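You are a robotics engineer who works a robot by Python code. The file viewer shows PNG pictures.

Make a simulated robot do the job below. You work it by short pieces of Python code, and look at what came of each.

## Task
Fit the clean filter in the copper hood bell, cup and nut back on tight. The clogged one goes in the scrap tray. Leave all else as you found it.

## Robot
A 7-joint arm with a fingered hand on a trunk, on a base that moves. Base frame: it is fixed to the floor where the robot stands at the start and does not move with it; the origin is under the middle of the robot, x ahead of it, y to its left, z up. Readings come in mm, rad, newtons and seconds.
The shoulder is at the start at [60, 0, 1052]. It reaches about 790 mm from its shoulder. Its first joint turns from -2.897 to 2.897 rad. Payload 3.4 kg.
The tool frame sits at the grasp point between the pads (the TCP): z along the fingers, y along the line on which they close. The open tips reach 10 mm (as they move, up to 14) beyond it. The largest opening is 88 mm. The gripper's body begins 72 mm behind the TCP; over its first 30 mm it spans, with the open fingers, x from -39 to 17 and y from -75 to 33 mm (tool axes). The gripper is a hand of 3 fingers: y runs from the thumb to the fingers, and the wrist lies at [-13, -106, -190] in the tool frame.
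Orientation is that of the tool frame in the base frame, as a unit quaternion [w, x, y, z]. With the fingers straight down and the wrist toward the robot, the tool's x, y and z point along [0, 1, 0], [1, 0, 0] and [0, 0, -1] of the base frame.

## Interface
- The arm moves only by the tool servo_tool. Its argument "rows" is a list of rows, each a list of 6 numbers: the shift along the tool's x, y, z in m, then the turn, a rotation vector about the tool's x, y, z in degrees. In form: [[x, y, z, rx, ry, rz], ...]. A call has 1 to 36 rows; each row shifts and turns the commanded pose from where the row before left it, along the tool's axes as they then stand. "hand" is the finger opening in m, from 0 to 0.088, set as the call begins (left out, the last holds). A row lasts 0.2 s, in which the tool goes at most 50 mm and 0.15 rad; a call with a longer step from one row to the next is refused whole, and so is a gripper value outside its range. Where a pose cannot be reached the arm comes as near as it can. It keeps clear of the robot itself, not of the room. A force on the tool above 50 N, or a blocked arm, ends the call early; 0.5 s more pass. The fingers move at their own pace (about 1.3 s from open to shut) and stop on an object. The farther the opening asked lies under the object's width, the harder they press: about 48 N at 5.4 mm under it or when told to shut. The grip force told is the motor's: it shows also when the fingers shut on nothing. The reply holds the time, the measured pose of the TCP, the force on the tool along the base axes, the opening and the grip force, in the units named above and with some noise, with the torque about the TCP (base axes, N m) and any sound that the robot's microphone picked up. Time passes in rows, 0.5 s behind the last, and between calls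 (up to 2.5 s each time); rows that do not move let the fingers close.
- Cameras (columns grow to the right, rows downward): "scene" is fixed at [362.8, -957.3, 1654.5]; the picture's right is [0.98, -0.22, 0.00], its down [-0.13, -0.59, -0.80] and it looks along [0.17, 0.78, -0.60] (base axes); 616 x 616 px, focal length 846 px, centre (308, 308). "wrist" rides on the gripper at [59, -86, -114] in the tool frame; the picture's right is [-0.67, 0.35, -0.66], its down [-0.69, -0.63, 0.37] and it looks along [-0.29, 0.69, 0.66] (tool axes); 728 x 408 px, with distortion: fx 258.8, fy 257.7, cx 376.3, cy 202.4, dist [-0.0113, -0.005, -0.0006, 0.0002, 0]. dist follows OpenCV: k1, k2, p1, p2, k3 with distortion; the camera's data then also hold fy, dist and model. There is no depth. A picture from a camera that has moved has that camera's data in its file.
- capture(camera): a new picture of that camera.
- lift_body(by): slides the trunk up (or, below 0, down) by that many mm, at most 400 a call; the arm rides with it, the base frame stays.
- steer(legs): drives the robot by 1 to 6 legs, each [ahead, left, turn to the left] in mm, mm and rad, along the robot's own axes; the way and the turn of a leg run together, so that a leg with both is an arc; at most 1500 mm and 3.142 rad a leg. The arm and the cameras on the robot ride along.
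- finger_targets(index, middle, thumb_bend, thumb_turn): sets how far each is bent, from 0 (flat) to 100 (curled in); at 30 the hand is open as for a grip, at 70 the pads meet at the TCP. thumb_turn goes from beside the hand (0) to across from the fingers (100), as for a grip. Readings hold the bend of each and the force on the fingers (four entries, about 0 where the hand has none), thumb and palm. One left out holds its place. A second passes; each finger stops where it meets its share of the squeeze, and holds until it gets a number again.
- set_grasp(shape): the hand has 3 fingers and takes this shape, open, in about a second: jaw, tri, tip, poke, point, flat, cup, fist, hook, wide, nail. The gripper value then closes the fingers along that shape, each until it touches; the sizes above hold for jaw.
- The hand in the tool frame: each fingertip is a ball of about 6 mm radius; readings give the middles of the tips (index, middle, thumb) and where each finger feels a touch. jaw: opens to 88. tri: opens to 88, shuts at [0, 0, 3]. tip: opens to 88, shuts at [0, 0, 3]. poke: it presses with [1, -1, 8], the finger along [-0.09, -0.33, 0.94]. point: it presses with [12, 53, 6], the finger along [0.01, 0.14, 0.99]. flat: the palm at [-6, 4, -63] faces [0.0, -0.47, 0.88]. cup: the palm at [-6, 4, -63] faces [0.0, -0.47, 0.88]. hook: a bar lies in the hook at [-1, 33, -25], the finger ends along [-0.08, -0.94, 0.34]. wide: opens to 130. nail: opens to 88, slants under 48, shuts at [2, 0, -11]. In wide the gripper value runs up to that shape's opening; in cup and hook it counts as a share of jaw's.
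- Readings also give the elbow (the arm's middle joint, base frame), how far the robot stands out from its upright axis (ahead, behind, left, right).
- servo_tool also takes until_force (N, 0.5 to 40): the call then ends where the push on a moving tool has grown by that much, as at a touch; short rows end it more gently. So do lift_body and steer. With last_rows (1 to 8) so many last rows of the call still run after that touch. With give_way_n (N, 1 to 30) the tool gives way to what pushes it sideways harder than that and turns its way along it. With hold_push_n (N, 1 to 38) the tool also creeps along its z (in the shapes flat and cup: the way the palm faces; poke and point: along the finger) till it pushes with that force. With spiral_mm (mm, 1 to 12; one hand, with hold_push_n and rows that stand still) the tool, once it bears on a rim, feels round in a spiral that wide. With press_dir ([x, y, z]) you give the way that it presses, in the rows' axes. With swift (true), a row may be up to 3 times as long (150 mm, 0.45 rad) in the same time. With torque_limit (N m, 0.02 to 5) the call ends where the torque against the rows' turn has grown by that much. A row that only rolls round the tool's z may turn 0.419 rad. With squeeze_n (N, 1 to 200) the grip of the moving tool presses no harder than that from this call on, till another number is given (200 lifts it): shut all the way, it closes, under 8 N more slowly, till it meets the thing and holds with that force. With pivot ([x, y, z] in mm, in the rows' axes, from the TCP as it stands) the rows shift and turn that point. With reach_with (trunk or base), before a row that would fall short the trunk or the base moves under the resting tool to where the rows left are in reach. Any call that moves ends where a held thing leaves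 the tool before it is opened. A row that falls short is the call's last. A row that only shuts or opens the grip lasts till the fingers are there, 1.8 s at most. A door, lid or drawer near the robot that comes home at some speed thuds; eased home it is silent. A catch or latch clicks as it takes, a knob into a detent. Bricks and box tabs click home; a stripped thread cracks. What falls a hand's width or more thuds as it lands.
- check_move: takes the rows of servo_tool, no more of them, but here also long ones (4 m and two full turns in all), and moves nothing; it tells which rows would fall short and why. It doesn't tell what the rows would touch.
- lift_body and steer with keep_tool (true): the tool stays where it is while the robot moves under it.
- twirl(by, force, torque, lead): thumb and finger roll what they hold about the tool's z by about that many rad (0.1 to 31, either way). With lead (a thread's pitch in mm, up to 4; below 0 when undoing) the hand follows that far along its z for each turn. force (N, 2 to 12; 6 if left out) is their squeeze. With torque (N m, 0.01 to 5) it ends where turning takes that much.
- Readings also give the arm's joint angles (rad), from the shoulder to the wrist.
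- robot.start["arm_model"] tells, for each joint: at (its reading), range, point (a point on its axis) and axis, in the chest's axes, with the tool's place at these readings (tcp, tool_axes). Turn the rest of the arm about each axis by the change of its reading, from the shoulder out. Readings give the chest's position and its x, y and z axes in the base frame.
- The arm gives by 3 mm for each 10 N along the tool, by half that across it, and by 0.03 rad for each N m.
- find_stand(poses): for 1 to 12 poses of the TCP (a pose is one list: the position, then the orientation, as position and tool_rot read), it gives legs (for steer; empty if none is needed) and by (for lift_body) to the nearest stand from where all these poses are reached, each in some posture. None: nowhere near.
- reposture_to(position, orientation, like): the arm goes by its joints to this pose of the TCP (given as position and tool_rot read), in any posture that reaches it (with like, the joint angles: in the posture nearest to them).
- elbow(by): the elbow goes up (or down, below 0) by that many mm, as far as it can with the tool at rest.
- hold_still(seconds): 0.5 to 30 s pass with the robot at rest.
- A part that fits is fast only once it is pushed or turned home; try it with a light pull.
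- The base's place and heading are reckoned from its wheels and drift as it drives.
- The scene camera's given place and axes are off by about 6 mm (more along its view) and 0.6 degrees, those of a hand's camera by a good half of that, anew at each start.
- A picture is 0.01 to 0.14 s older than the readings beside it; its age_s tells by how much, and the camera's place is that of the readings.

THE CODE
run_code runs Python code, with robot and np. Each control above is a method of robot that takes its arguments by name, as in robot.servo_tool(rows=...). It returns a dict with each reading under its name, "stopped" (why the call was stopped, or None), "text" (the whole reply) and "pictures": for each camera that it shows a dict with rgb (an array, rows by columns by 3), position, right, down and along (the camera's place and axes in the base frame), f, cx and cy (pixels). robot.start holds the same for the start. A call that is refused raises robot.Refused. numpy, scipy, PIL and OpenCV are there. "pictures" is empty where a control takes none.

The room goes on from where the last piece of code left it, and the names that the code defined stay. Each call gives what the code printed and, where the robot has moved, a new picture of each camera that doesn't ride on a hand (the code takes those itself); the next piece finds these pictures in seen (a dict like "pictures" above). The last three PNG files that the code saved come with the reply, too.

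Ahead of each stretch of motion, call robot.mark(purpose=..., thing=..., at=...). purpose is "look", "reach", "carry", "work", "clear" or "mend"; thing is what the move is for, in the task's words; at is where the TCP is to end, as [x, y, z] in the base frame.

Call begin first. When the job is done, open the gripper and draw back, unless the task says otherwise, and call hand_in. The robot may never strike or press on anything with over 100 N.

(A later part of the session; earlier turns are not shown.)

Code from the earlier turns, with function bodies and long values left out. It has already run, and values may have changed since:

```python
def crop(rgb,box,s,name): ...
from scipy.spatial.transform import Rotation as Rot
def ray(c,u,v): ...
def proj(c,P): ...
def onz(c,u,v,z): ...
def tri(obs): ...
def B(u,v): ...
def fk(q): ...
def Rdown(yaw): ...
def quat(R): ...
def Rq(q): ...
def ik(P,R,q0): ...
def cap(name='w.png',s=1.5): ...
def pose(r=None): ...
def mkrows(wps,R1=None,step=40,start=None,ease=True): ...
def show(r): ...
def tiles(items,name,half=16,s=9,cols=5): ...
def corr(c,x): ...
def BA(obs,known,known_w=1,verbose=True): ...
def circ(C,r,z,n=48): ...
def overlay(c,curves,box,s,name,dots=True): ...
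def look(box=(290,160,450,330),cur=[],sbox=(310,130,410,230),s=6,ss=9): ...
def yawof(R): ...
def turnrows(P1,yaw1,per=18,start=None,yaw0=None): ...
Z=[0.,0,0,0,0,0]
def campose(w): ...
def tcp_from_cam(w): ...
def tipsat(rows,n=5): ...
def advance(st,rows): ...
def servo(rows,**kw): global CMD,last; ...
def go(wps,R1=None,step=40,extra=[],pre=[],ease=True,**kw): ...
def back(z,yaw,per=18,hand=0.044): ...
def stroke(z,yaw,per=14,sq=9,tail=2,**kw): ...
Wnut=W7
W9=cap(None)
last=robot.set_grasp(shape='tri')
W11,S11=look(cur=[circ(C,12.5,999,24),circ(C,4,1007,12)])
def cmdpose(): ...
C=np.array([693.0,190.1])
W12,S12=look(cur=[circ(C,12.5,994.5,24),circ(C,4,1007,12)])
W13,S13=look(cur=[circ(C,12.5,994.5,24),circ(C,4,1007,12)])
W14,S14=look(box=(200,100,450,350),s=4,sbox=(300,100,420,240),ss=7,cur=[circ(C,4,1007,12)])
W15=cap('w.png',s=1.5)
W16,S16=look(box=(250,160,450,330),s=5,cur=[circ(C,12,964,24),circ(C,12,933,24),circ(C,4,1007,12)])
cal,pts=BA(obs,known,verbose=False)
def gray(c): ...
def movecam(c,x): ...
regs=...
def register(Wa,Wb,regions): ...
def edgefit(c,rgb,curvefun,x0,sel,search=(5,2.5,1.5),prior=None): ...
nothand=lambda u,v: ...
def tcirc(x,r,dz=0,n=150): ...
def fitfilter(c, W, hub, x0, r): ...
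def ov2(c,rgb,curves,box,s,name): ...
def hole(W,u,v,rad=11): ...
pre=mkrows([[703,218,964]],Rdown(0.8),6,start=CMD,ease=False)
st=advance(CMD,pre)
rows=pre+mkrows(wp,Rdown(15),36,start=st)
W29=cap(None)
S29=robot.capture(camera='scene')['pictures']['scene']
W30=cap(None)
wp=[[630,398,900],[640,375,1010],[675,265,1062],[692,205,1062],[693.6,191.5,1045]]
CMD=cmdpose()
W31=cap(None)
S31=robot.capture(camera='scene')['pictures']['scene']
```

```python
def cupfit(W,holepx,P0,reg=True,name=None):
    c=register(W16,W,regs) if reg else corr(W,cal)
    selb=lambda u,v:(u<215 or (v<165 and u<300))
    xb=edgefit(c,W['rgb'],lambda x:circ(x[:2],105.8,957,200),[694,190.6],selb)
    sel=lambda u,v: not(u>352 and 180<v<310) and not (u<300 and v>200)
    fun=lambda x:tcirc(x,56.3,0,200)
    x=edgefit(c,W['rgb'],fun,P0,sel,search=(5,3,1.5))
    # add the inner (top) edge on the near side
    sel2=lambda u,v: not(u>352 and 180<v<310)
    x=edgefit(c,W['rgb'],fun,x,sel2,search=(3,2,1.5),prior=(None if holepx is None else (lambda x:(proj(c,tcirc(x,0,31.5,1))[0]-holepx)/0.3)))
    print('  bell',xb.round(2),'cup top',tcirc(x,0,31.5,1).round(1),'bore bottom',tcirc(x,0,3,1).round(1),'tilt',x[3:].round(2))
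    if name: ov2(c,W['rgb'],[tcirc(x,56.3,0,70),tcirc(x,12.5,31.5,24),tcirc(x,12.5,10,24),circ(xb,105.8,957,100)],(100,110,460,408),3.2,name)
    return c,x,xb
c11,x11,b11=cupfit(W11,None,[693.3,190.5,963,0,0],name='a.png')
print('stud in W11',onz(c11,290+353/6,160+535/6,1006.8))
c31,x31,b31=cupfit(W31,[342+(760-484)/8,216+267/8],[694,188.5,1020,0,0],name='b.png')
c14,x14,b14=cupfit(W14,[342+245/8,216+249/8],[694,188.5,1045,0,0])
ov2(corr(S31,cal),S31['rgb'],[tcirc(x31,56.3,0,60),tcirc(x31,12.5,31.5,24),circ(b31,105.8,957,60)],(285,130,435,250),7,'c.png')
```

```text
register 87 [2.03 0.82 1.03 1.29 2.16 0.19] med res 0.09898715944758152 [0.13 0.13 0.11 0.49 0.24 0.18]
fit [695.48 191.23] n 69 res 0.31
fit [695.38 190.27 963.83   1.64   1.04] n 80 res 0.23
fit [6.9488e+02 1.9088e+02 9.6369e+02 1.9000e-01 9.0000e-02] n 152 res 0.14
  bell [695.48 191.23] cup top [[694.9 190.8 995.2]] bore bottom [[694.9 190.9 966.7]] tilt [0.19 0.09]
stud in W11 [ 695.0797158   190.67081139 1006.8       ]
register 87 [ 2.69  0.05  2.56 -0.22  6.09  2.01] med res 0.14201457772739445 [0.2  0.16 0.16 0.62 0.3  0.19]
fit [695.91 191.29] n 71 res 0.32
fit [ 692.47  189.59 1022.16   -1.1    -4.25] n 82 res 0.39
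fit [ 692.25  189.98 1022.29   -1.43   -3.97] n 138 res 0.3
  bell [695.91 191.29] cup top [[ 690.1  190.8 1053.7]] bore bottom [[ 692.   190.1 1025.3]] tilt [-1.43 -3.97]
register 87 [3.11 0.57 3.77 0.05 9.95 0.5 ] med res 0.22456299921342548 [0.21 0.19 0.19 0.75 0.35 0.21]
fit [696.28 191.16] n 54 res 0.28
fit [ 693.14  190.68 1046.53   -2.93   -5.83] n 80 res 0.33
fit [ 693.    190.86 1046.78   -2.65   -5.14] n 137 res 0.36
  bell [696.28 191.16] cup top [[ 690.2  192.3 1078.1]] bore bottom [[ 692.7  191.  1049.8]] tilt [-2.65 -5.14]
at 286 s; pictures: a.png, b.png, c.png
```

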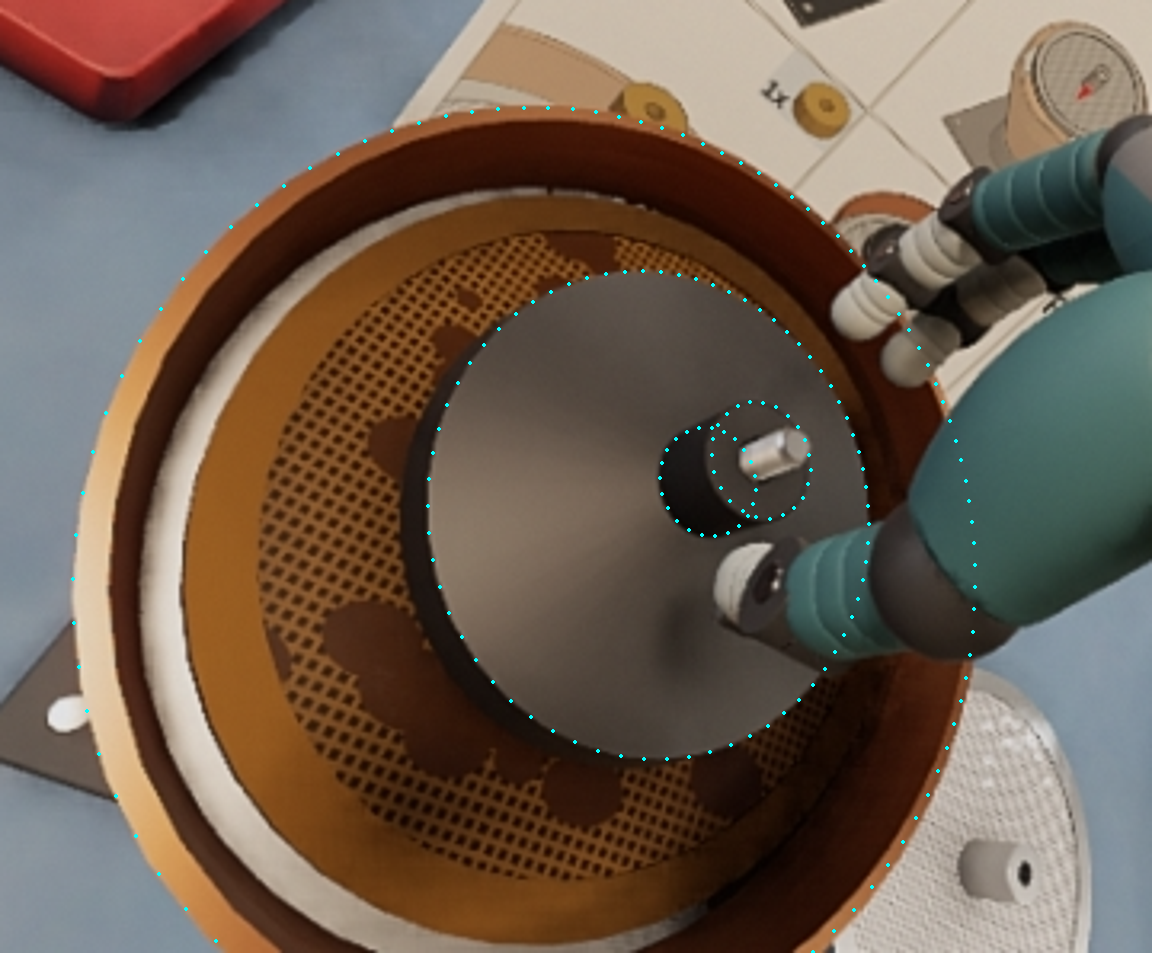

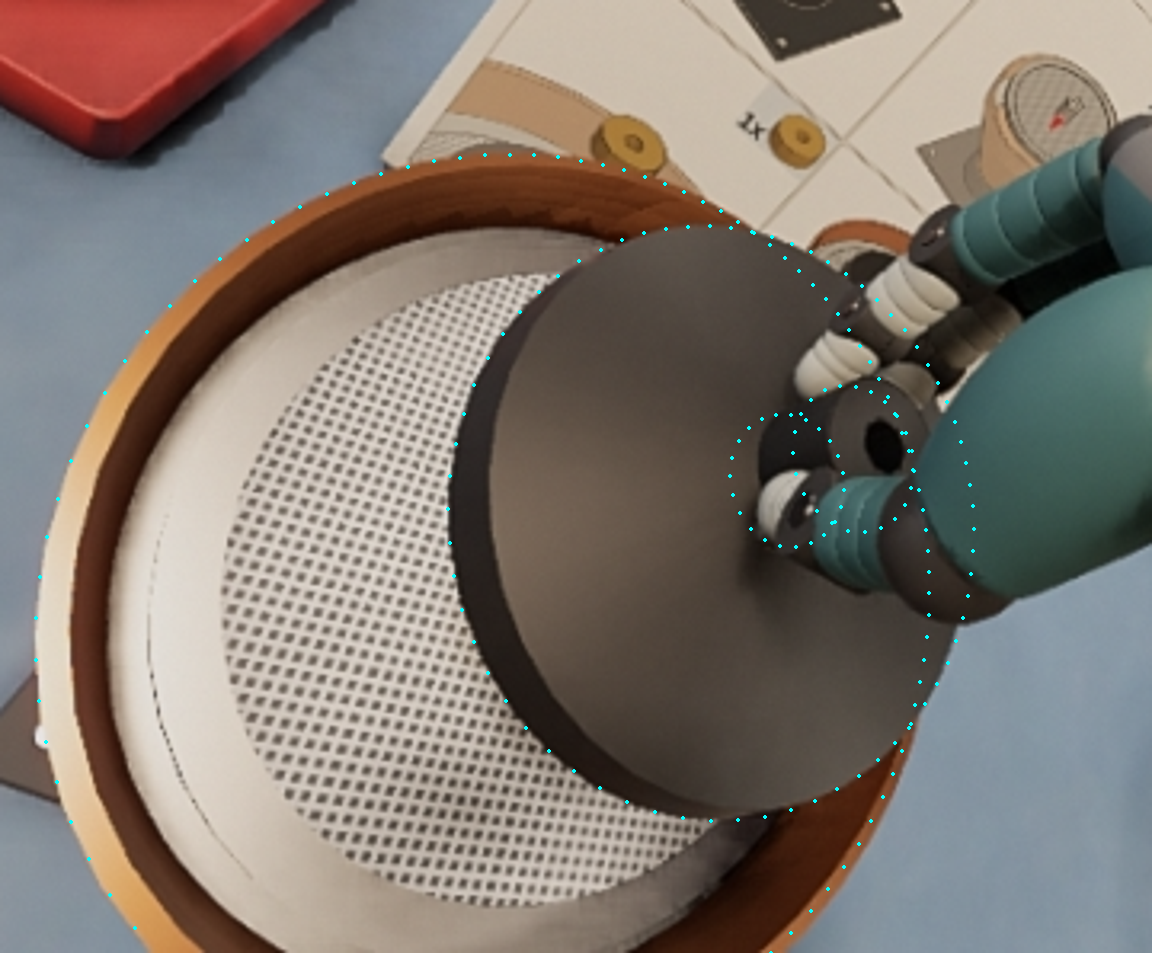

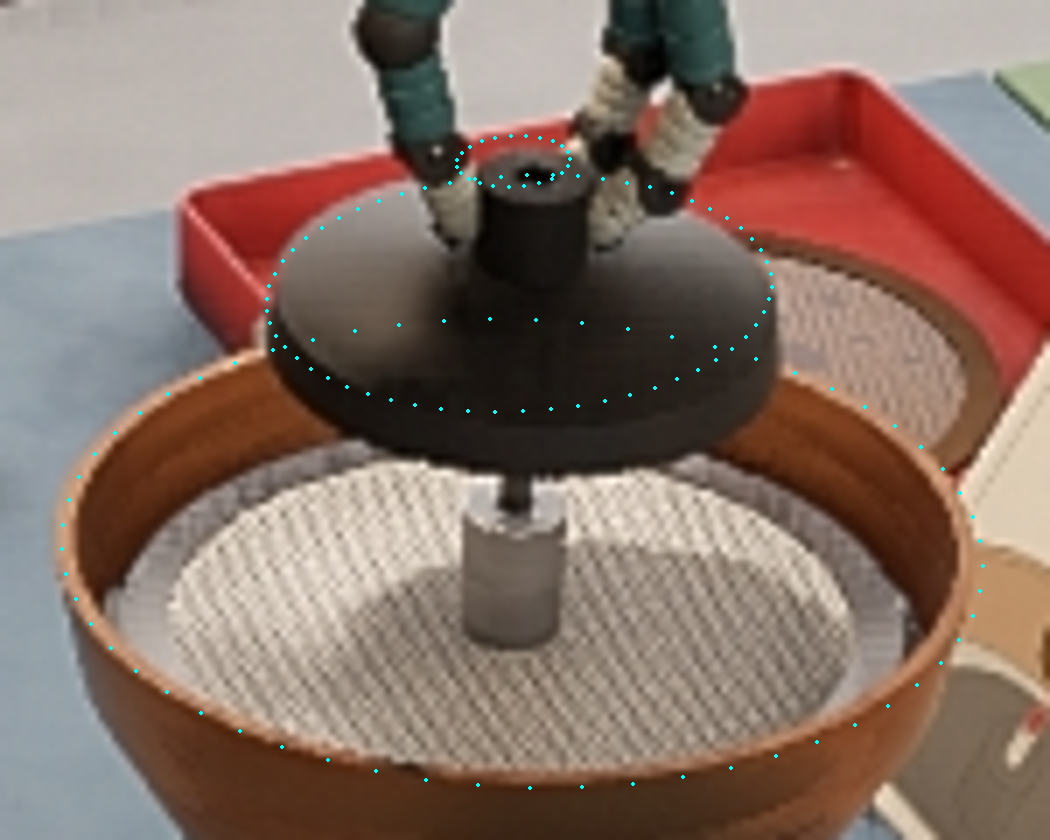

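```python
selb=lambda u,v:(u<215 or (v<165 and u<300))
for n,W,px in [('W11',W11,(348.8,249.2)),('W12',W12,(388,238.7)),('W16',W16,(355.8,250.2))]:
    c=register(W16,W,regs)
    xb=edgefit(c,W['rgb'],lambda x:circ(x[:2],105.8,957,200),[694,190.6],selb)
    print(n,'stud-bell',(onz(c,*px,1006.8)[:2]-xb).round(2), 'dz=+1:',(onz(c,*px,1007.8)[:2]-xb).round(2))
def cupfit(W,holepx,ztop,name=None):
    c=register(W16,W,regs)
    xb=edgefit(c,W['rgb'],lambda x:circ(x[:2],105.8,957,200),[694,190.6],selb)
    P0=list(onz(c,*holepx,ztop)-[0,0,31])+[0,0]
    fun=lambda x:tcirc(x,56.3,0,200)
    sel2=lambda u,v: not(u>352 and 180<v<310)
    x=edgefit(c,W['rgb'],fun,P0,sel2,search=(4,3,2,1.5),prior=(lambda x:(proj(c,tcirc(x,0,31,1))[0]-holepx)/0.3))
    print('  bell',xb.round(2),'cup top-bell',(tcirc(x,0,31,1)-[*xb,0]).round(1),'bore bottom-bell',(tcirc(x,0,3,1)-[*xb,0]).round(1),'tilt',x[3:].round(2))
    if name: ov2(c,W['rgb'],[tcirc(x,56.3,0,70),tcirc(x,12.5,31,24),tcirc(x,12.5,10,24),circ(xb,105.8,957,100)],(100,110,460,408),3.2,name)
    return c,x,xb
c31,x31,b31=cupfit(W31,[342+(760-484)/8,216+267/8],1053,name='b.png')
c14,x14,b14=cupfit(W14,[342+245/8,216+249/8],1078)
c13,x13,b13=cupfit(W13,[372.2,246.5],994.8)
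print('cup seated W11',(x11[:2]-b11).round(2))
ov2(corr(S31,cal),S31['rgb'],[tcirc(x31,56.3,0,60),tcirc(x31,12.5,31,24),circ(b31,105.8,957,60)],(285,130,435,250),7,'c.png')
```

```text
register 87 [2.03 0.82 1.03 1.29 2.16 0.19] med res 0.09898715944758152 [0.13 0.13 0.11 0.49 0.24 0.18]
fit [695.48 191.23] n 69 res 0.31
W11 stud-bell [-0.44 -0.55] dz=+1: [-1.12 -0.1 ]
register 87 [-1.64  0.36 -1.53  1.61 -7.69  1.54] med res 0.21326489876065582 [0.16 0.15 0.13 0.7  0.35 0.23]
fit [694.13 191.18] n 60 res 0.27
W12 stud-bell [-2.71  0.95] dz=+1: [-3.64  1.57]
register 87 [ 0. -0. -0.  0. -0. -0.] med res 2.3614639133029414e-07 [0.1  0.11 0.09 0.39 0.19 0.15]
fit [695.05 191.28] n 67 res 0.29
W16 stud-bell [-1.44 -0.51] dz=+1: [-2.14 -0.05]
register 87 [ 2.69  0.05  2.56 -0.22  6.09  2.01] med res 0.14201457772739445 [0.2  0.16 0.16 0.62 0.3  0.19]
fit [695.91 191.29] n 71 res 0.32
fit [ 695.34  187.72 1022.96    2.84    2.05] n 137 res 0.15
  bell [695.91 191.29] cup top-bell [[ 5.0000e-01 -5.1000e+00  1.0539e+03]] bore bottom-bell [[-5.000e-01 -3.700e+00  1.026e+03]] tilt [2.84 2.05]
register 87 [3.11 0.57 3.77 0.05 9.95 0.5 ] med res 0.22456299921342548 [0.21 0.19 0.19 0.75 0.35 0.21]
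fit [696.28 191.16] n 54 res 0.28
fit [ 696.    188.61 1047.55    1.96    1.09] n 137 res 0.18
  bell [696.28 191.16] cup top-bell [[ 3.0000e-01 -3.6000e+00  1.0785e+03]] bore bottom-bell [[-2.0000e-01 -2.6000e+00  1.0505e+03]] tilt [1.96 1.09]
register 87 [-1.92  0.46 -1.66  1.7  -7.82  1.57] med res 0.2232557277913401 [0.16 0.14 0.13 0.68 0.35 0.23]
fit [694.11 191.18] n 60 res 0.25
fit [ 6.9286e+02  1.9094e+02  9.6141e+02  3.9000e-01 -6.1000e-01] n 135 res 0.11
  bell [694.11 191.18] cup top-bell [[-1.600e+00 -4.000e-01  9.924e+02]] bore bottom-bell [[-1.300e+00 -3.000e-01  9.644e+02]] tilt [ 0.39 -0.61]
cup seated W11 [-0.61 -0.35]
at 286 s; pictures: b.png, c.png
```

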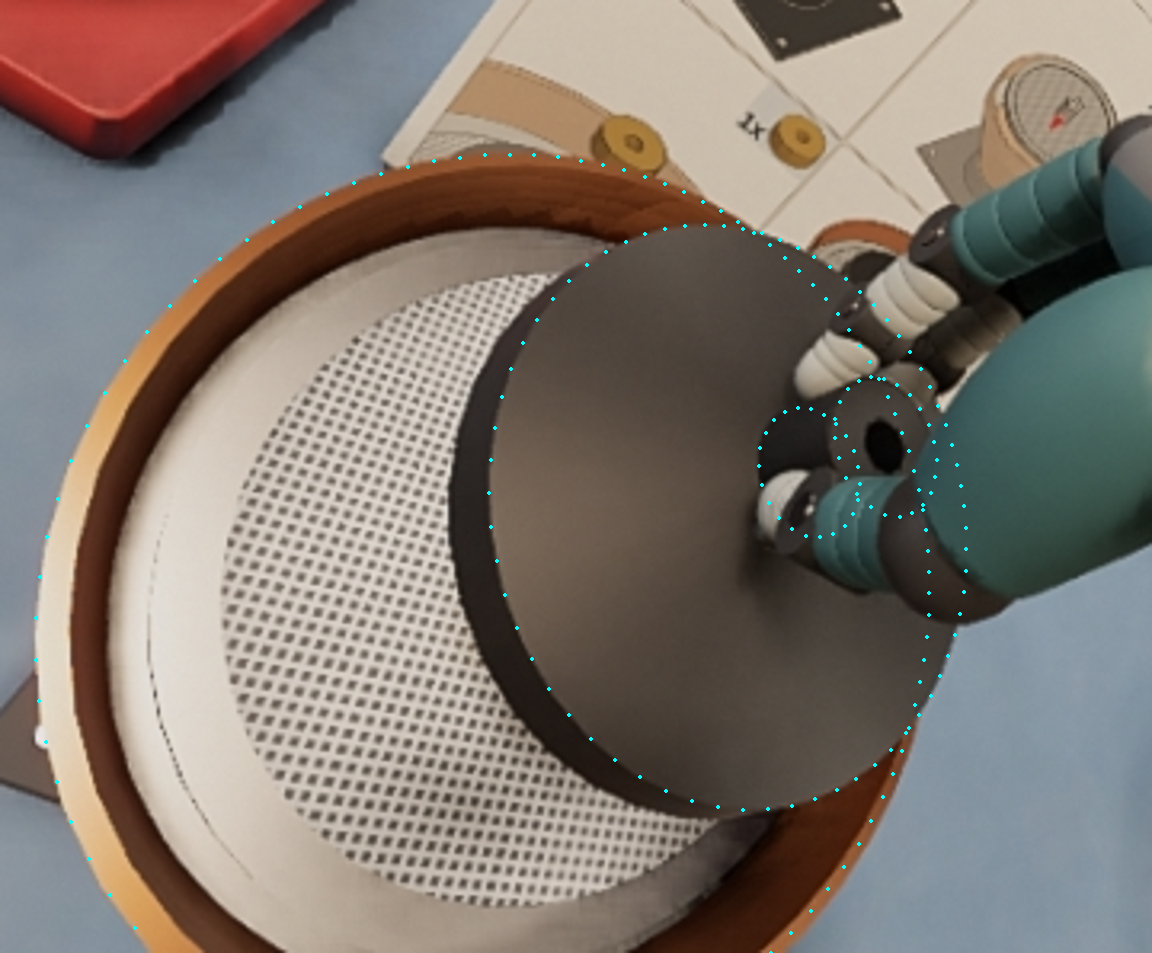

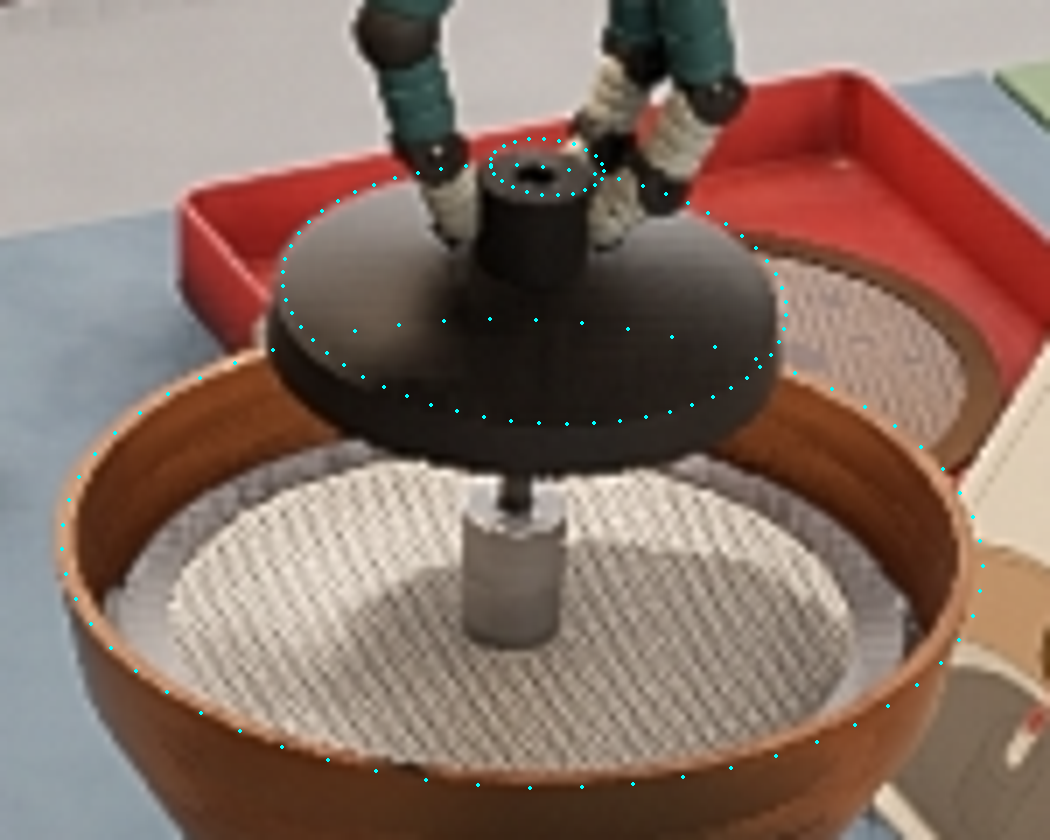

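```python
Rcup=Rot.from_rotvec([-2.4,-1.4,0],degrees=True).as_matrix()@CMD[1]
T=np.array([694.2,193.2])
go([[T[0],T[1],1036],[T[0],T[1],1013]],Rcup,step=5,until_force=4)
W32=cap(None);S32=robot.capture(camera='scene')['pictures']['scene']
h=hole(W32,376.5,249.4,rad=10.5);print(h)
c32,x32,b32=cupfit(W32,h,1021.5,name='b.png')
overlay(S32,[],(300,130,420,250),8,'c.png')
```

```text
t 288.0 stop None P [ 693.1  191.8 1013.9] tilt [ 0.023 -0.04  -0.999] yaw 0.2 F [-0.4, 0.5, -0.2] T [-0.01, 0.02, 0.0] w 15.0 g 14.9 ff [4.9, 8.2, 0.0, 0.0, 13.1, 0.0]
   q [-0.349, -0.08, -0.541, 2.11, 0.129, 0.44, -0.316] tips [[8.6, 10.2, 3.2], [-7.8, 14.3, 3.3], [0.6, -16.0, 1.8]]
   > touch: [[6.6, 7.8, 3.6], [-6.8, 11.5, 2.7], [0.2, -12.0, 1.7]]
   > joints allow a turn about the tool's z of: [0.0, 0.0]
   meas-cmd [-1.1 -1.4  0.9]
[375.71153846 249.41666667]
register 87 [ 0.15  1.72 -0.45  0.49 -2.04 -1.7 ] med res 0.11292774330280508 [0.12 0.13 0.1  0.49 0.24 0.18]
fit [694.83 191.55] n 65 res 0.27
fit [ 6.9376e+02  1.9030e+02  9.9047e+02  3.4000e-01 -1.1000e-01] n 137 res 0.15
  bell [694.83 191.55] cup top-bell [[  -1.1   -1.4 1021.5]] bore bottom-bell [[ -1.1  -1.3 993.5]] tilt [ 0.34 -0.11]
at 288 s; pictures: scene, b.png, c.png
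```

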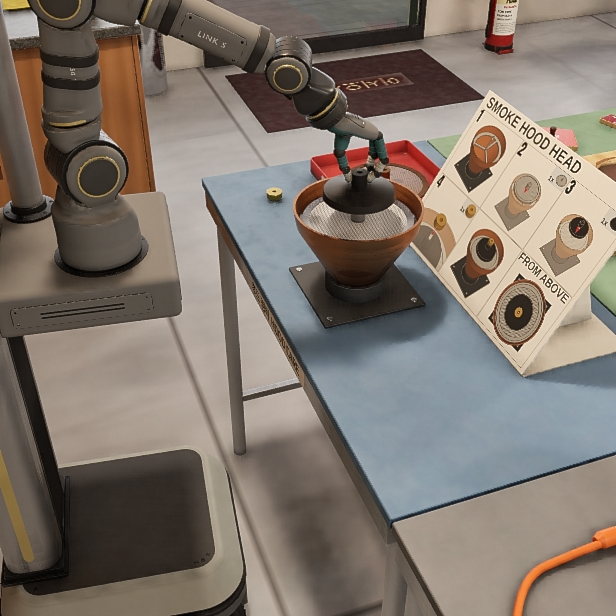

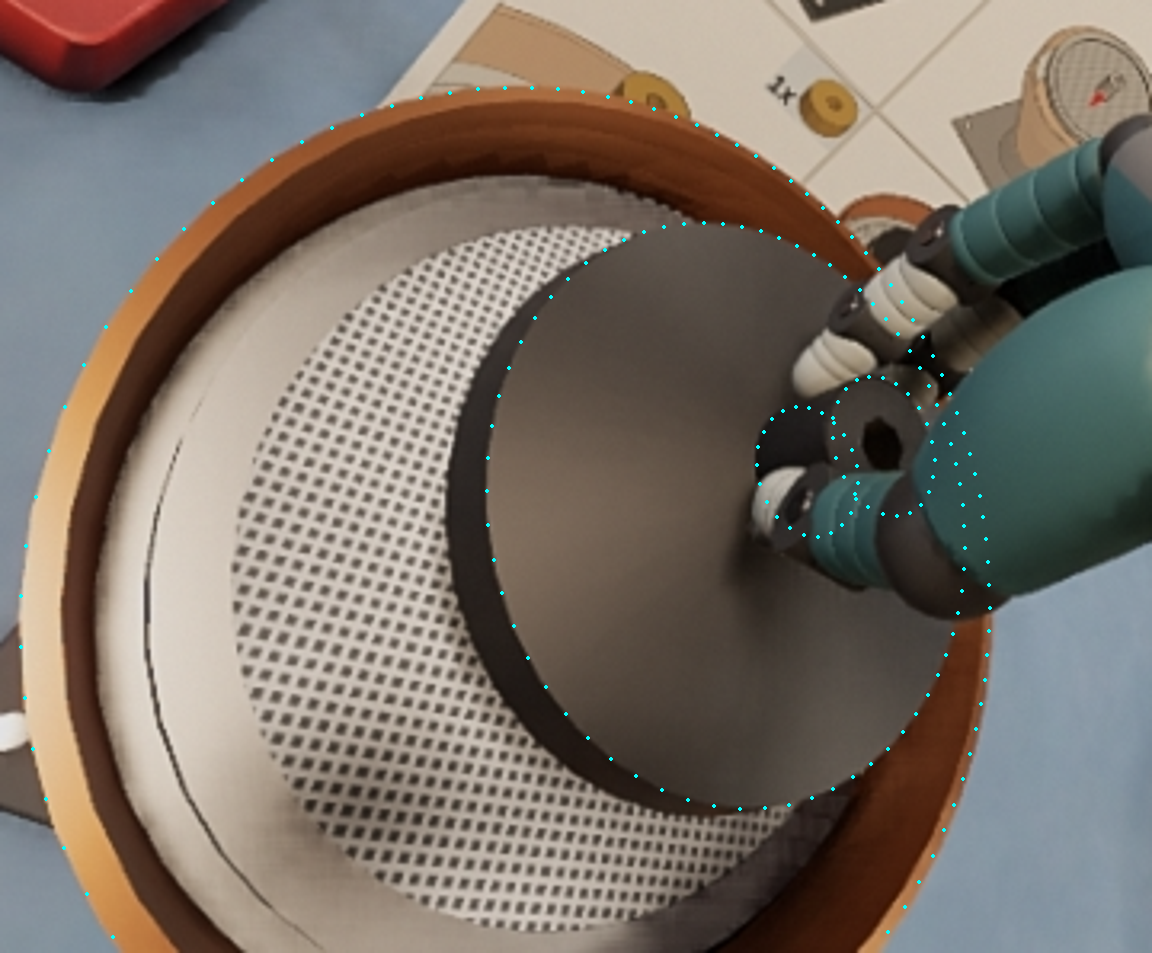

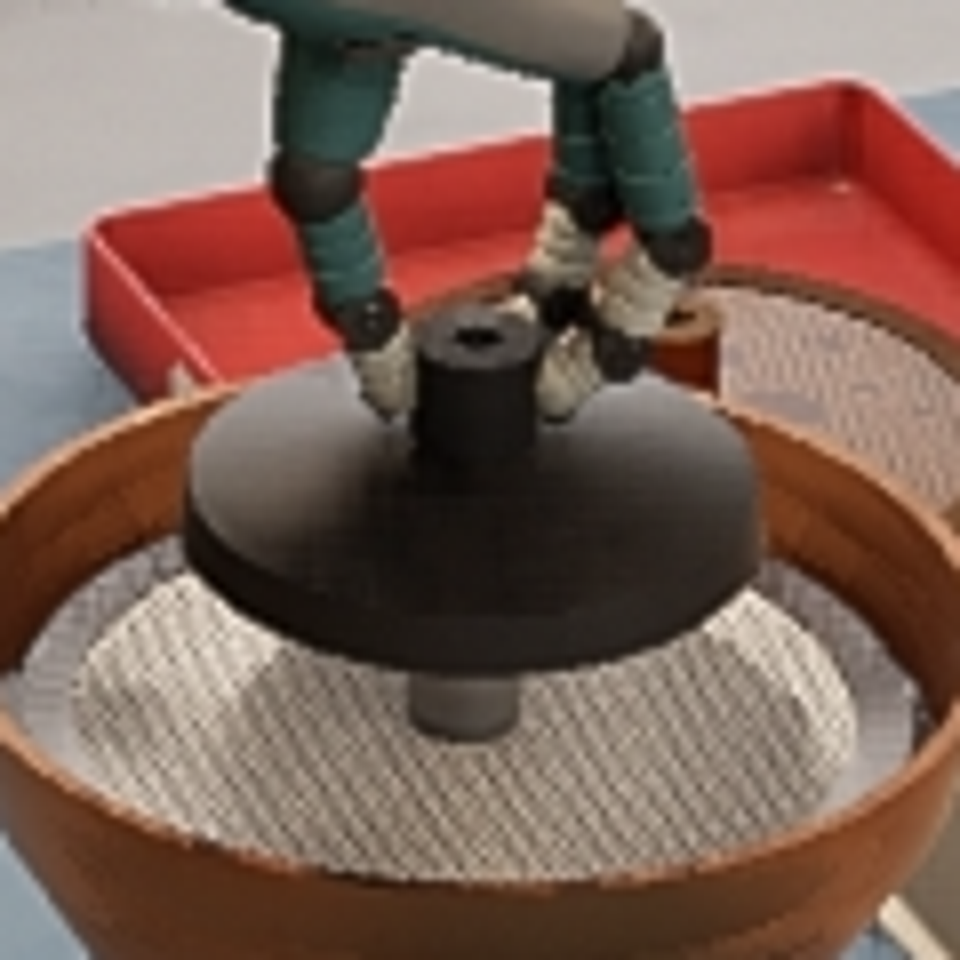

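```python
T=np.array([694.5,194.0])
go([[T[0],T[1],1010],[T[0],T[1],1000],[T[0],T[1],980]],Rcup,step=3.5,until_force=4.5)
W33,S33=look()
```

```text
t 290.7 stop stopped in row 11: the force on the tool changed by as much as was asked; the commanded pose now lies on the row's line, as far along as the tool got P [694.6 193.6 984.7] tilt [ 0.023 -0.04  -0.999] yaw 0.2 F [0.1, 1.1, 2.1] T [0.03, -0.02, 0.01] w 15.1 g 14.5 ff [6.2, 8.9, 0.1, 0.0, 13.6, 0.1]
   q [-0.354, -0.024, -0.56, 2.155, 0.246, 0.354, -0.422] tips [[7.0, 9.7, 3.8], [-7.8, 14.3, 3.3], [0.6, -16.0, 1.8]]
   > touch: [[4.5, 6.9, 2.7], [-7.0, 10.2, 3.2], [0.6, -11.8, 2.0]]
   > joints allow a turn about the tool's z of: [0.0, 0.0]
   > stopped in row 11: the force on the tool changed by as much as was asked; the commanded pose now lies on the row's line, as far along as the tool got
   resync [694.4 193.5 986. ] [ 0.022 -0.039 -0.999]
at 291 s; pictures: scene, a.png, b.png
```

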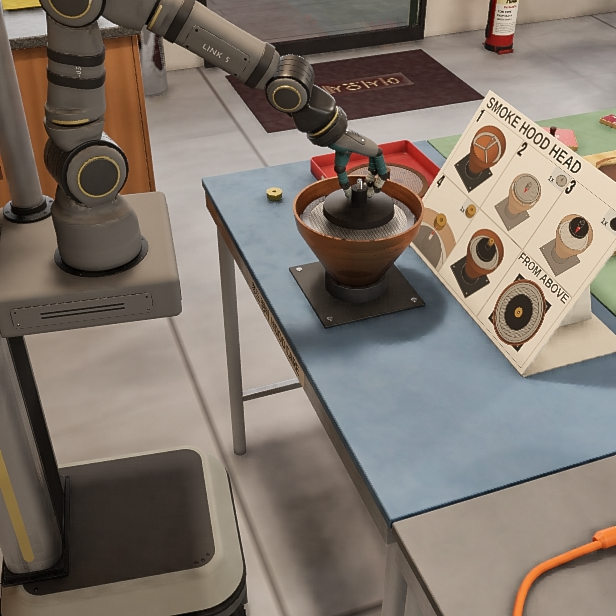

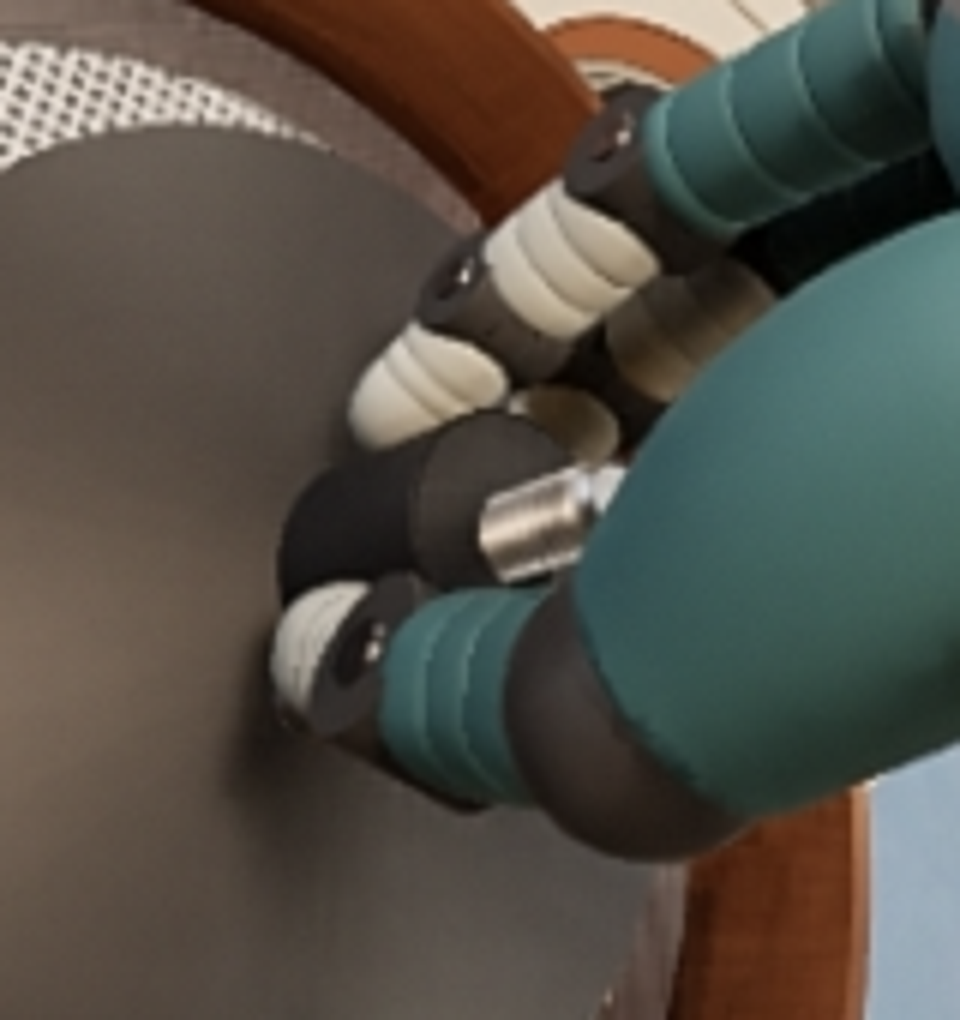

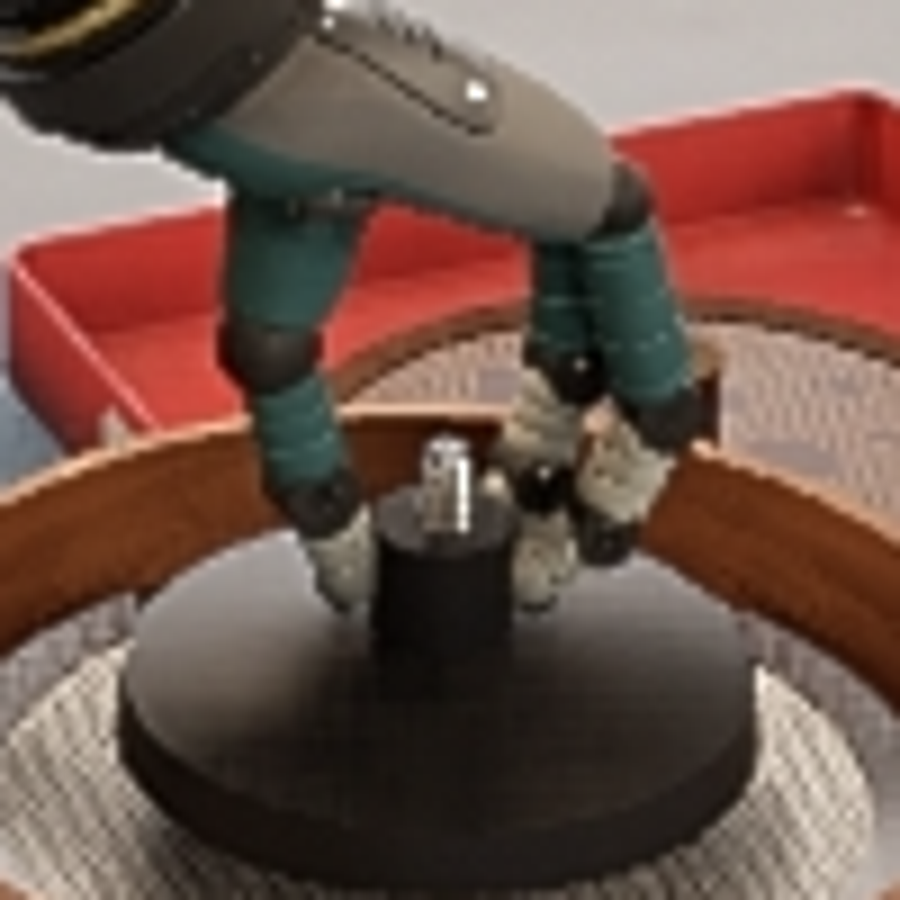

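```python
robot.mark(purpose='reach',thing='nut',at=[612.2,516,814.5])
wp=[[694,193,1020],[685,235,1035],[650,380,985],[618,500,895],[612.2,516,852]]
rows=[Z]+mkrows(wp,Rdown(35),38,start=CMD)
print(robot.check_move(rows=rows)['text'])
servo(rows,hand=0.05)
last=robot.set_grasp(shape='tip');show(last)
CMD=cmdpose();print(CMD[0])
W34=cap(None);S34=robot.capture(camera='scene')['pictures']['scene']
overlay(W34,[circ(pts['nut2'],15.5,816.6,24)],(250,160,450,330),5,'a.png')
crop(S34['rgb'],(235,140,435,260),5.5,'b.png')
```

```text
every row is in reach
fingertips at the last pose, as now bent (base frame): [[616.0, 528.0, 849.0], [628.0, 518.0, 849.0], [598.0, 508.0, 850.0]]
t 295.3 stop None P [611.6 516.6 851.8] tilt [ 0.003  0.001 -1.   ] yaw 35.2 F [1.0, -0.1, 0.1] T [-0.02, 0.03, -0.02] w 49.5 g 0.0 ff [0.1, 0.1, 0.0, 0.1, 0.0, 0.0]
   q [-0.883, 0.349, -0.243, 2.229, -0.478, -0.084, 0.562] tips [[8.5, 30.3, 2.3], [-7.8, 30.7, 3.8], [-0.2, -32.8, 3.3]]
   > joints allow a turn about the tool's z of: [3.316, 0.0]
   meas-cmd [-0.6  0.6 -0.2]
t 296.2 stop None P [611.6 516.6 852.1] tilt [ 0.004  0.003 -1.   ] yaw 35.2 F [-0.1, -0.7, -0.6] T [-0.02, 0.04, -0.02] w 86.8 g 0.1 ff [0.0, 0.0, 0.1, 0.0, 0.0, 0.0]
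   q [-0.881, 0.347, -0.241, 2.231, -0.476, -0.084, 0.56] tips [[-0.2, 49.3, 1.6], [-7.1, -2.8, -35.0], [0.3, -49.9, 0.4]]
[612.14895055 515.87533646 851.58791095]
at 296 s; pictures: scene, a.png, b.png
```

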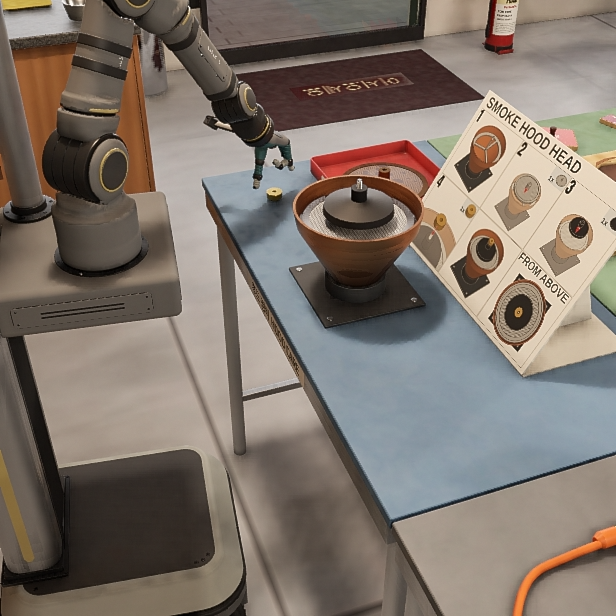

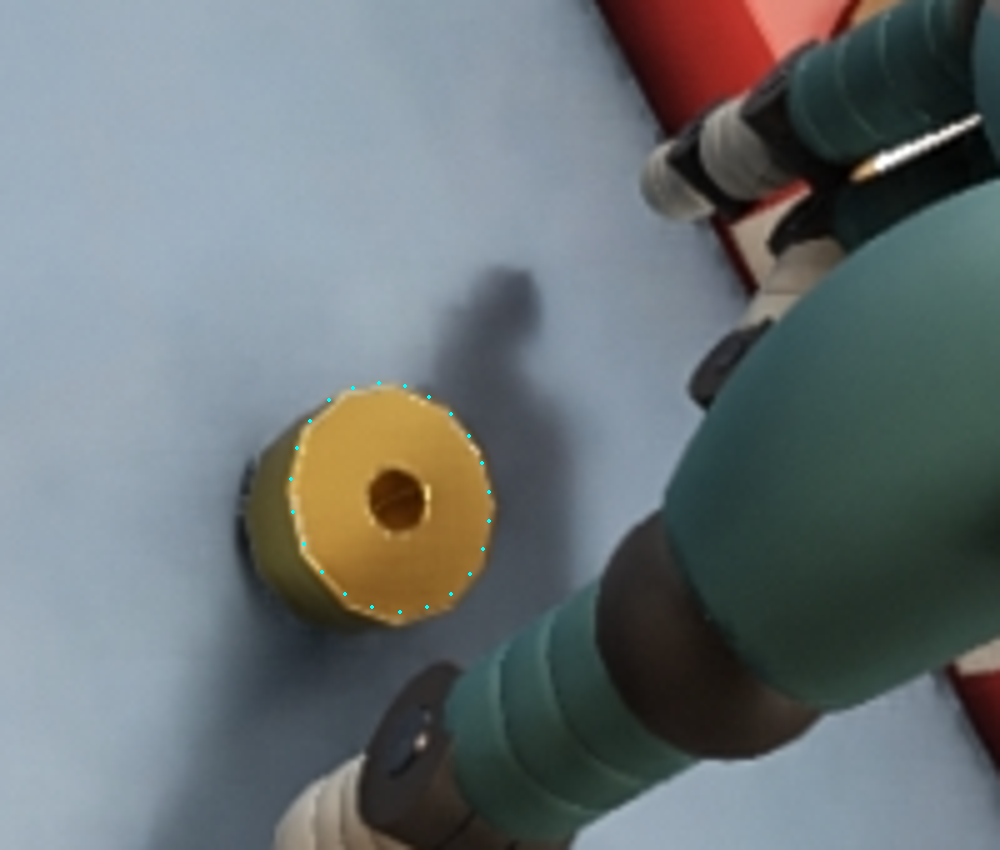

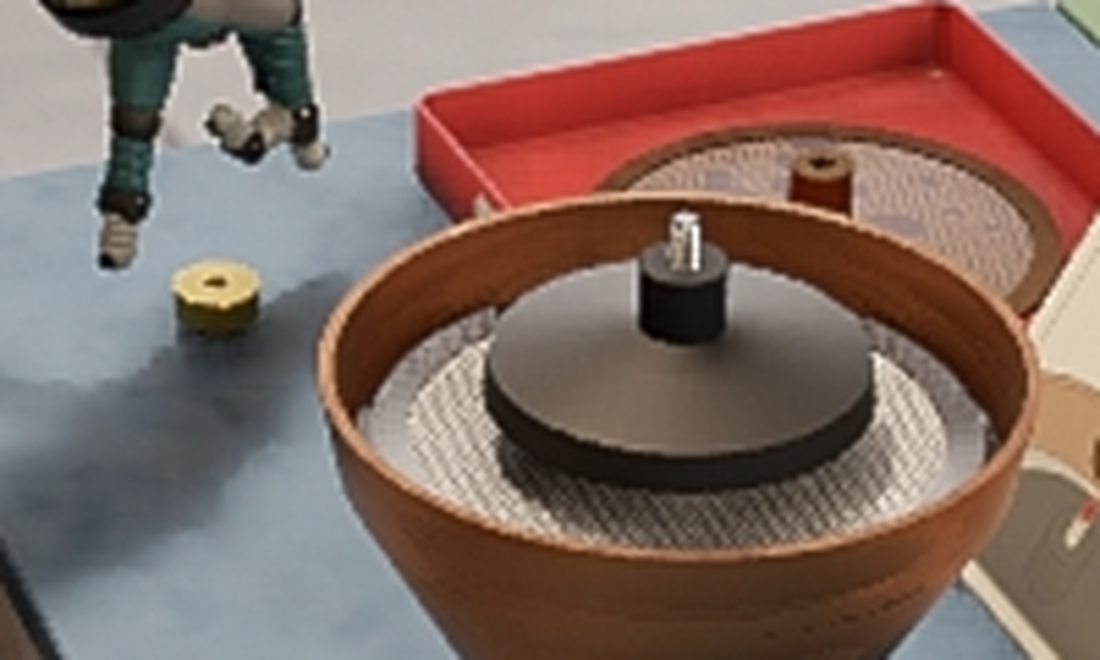

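```python
go([[611.8,515.8,835],[611.8,515.8,814]],Rdown(35),step=14,hand=0.044)
W35a=cap(None)
servo([Z,Z,Z],hand=0.0,squeeze_n=10)
W35=cap(None)
tiles([('off stud',Wnut,366,246),('set down',W9,366,246),('open',W35a,366,246),('now',W35,366,246)],'c.png',half=45,s=6,cols=2)
```

```text
t 297.6 stop None P [611.7 514.9 814.8] tilt [ 0.001  0.002 -1.   ] yaw 34.7 F [0.0, 0.0, 0.0] T [0.01, -0.01, 0.0] w 38.7 g 0.1 ff [0.1, 0.0, 0.0, 0.0, 0.0, 0.0]
   q [-0.97, 0.49, -0.328, 2.211, -0.387, -0.199, 0.536] tips [[-0.9, 24.4, 2.8], [-8.0, -4.3, -40.4], [-0.7, -25.1, 2.1]]
   > joints allow a turn about the tool's z of: [3.491, -0.349]
   meas-cmd [-0.1 -0.9  0.8]
t 299.1 stop None P [611.5 515.  814.7] tilt [ 0.001  0.002 -1.   ] yaw 34.7 F [0.2, 0.7, -0.4] T [0.01, -0.01, -0.02] w 25.0 g 9.6 ff [8.8, 0.0, 0.0, 0.0, 8.7, 0.0]
   q [-0.97, 0.49, -0.328, 2.211, -0.387, -0.199, 0.536] tips [[0.3, 18.2, 2.8], [-7.1, -3.0, -44.6], [0.7, -19.3, 2.5]]
   > mean force: [0.24, -0.15, -0.05]
   > touch: [[-0.2, 15.2, 3.3], -, [0.3, -14.6, 2.7]]
   > joints allow a turn about the tool's z of: [3.491, -0.349]
   meas-cmd [-0.3 -0.8  0.7]
at 299 s; pictures: scene, c.png
```

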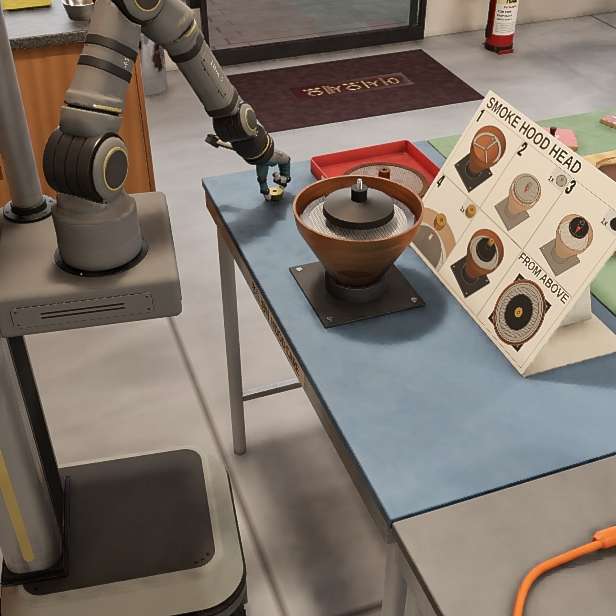

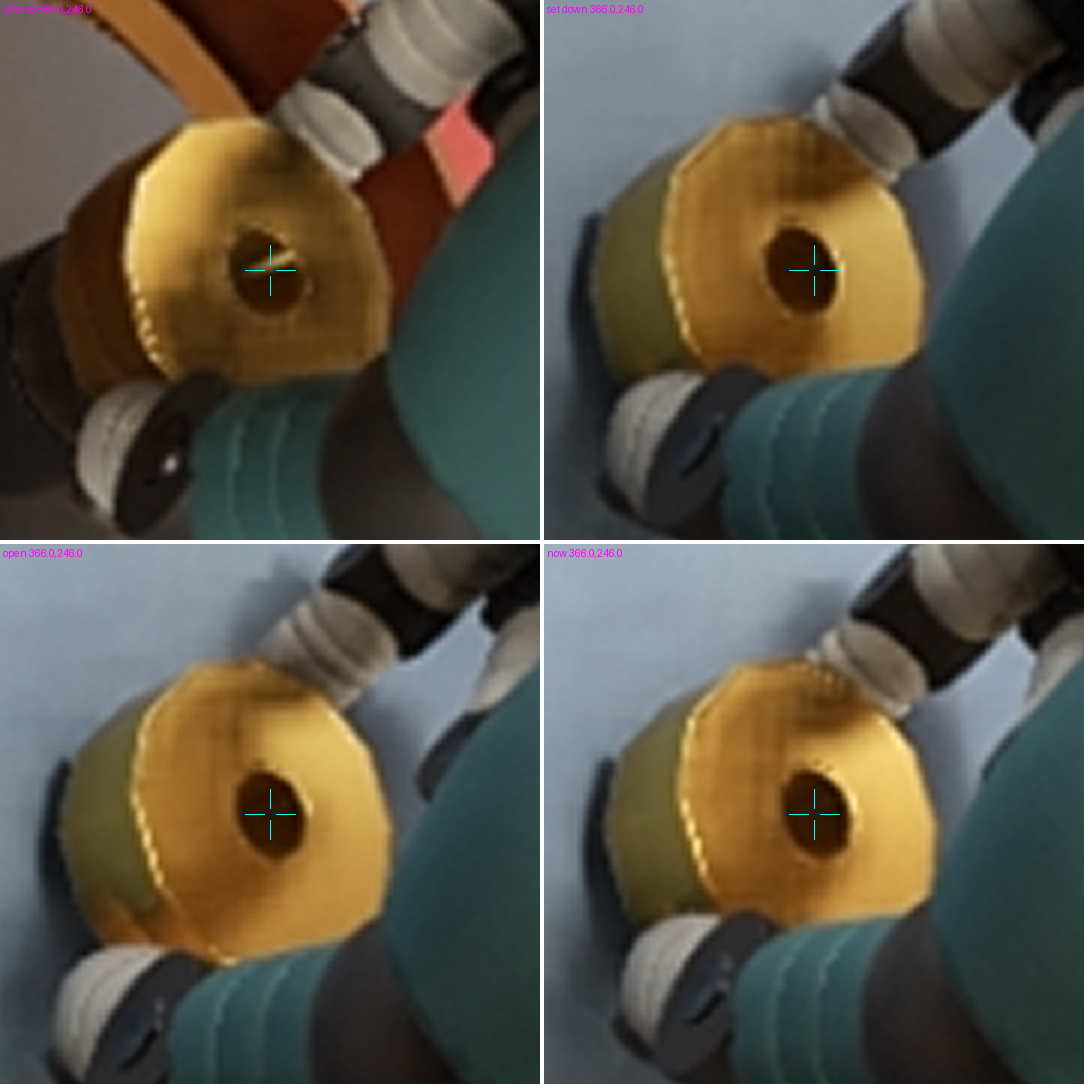

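```python
robot.mark(purpose='carry',thing='nut',at=[693,190,1013])
wp=[[612,515.5,850],[625,470,930],[662,330,1030],[690,205,1050],[693.0,189.9,1030]]
print(robot.check_move(rows=mkrows(wp,Rdown(110),34,start=CMD))['text'])
go(wp,Rdown(110),step=34)
CMD=cmdpose();print(CMD)
W36,S36=look(box=(270,170,430,330),cur=[circ(C,4,1007,12),circ(C,12.5,994.5,24)])
```

```text
every row is in reach
fingertips at the last pose, as now bent (base frame): [[686.0, 207.0, 1028.0], [700.0, 190.0, 1076.0], [699.0, 172.0, 1029.0]]
t 303.8 stop None P [ 692.8  189.9 1029.4] tilt [-0.001 -0.004 -1.   ] yaw 109.8 F [-0.3, -0.9, -0.4] T [-0.01, 0.02, -0.02] w 24.6 g 9.6 ff [8.7, 0.0, 0.0, 0.1, 8.7, 0.1]
   q [1.014, 1.244, 1.705, 1.18, -0.646, 1.838, -1.518] tips [[0.3, 18.2, 2.8], [-6.8, -2.1, -49.4], [0.7, -19.3, 2.5]]
   > touch: [[-0.2, 14.9, 3.2], -, [-0.1, -15.1, 1.8]]
   > joints allow a turn about the tool's z of: [4.538, -0.349]
   meas-cmd [-0.2  0.  -0.6]
(array([ 692.58969088,  190.3379076 , 1030.46873826]), array([[-0.94055694, -0.33963297, -0.00144834],
       [-0.33962665,  0.94055408, -0.00342893],
       [ 0.00252682, -0.00273321, -0.99999307]]))
at 304 s; pictures: scene, a.png, b.png
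```

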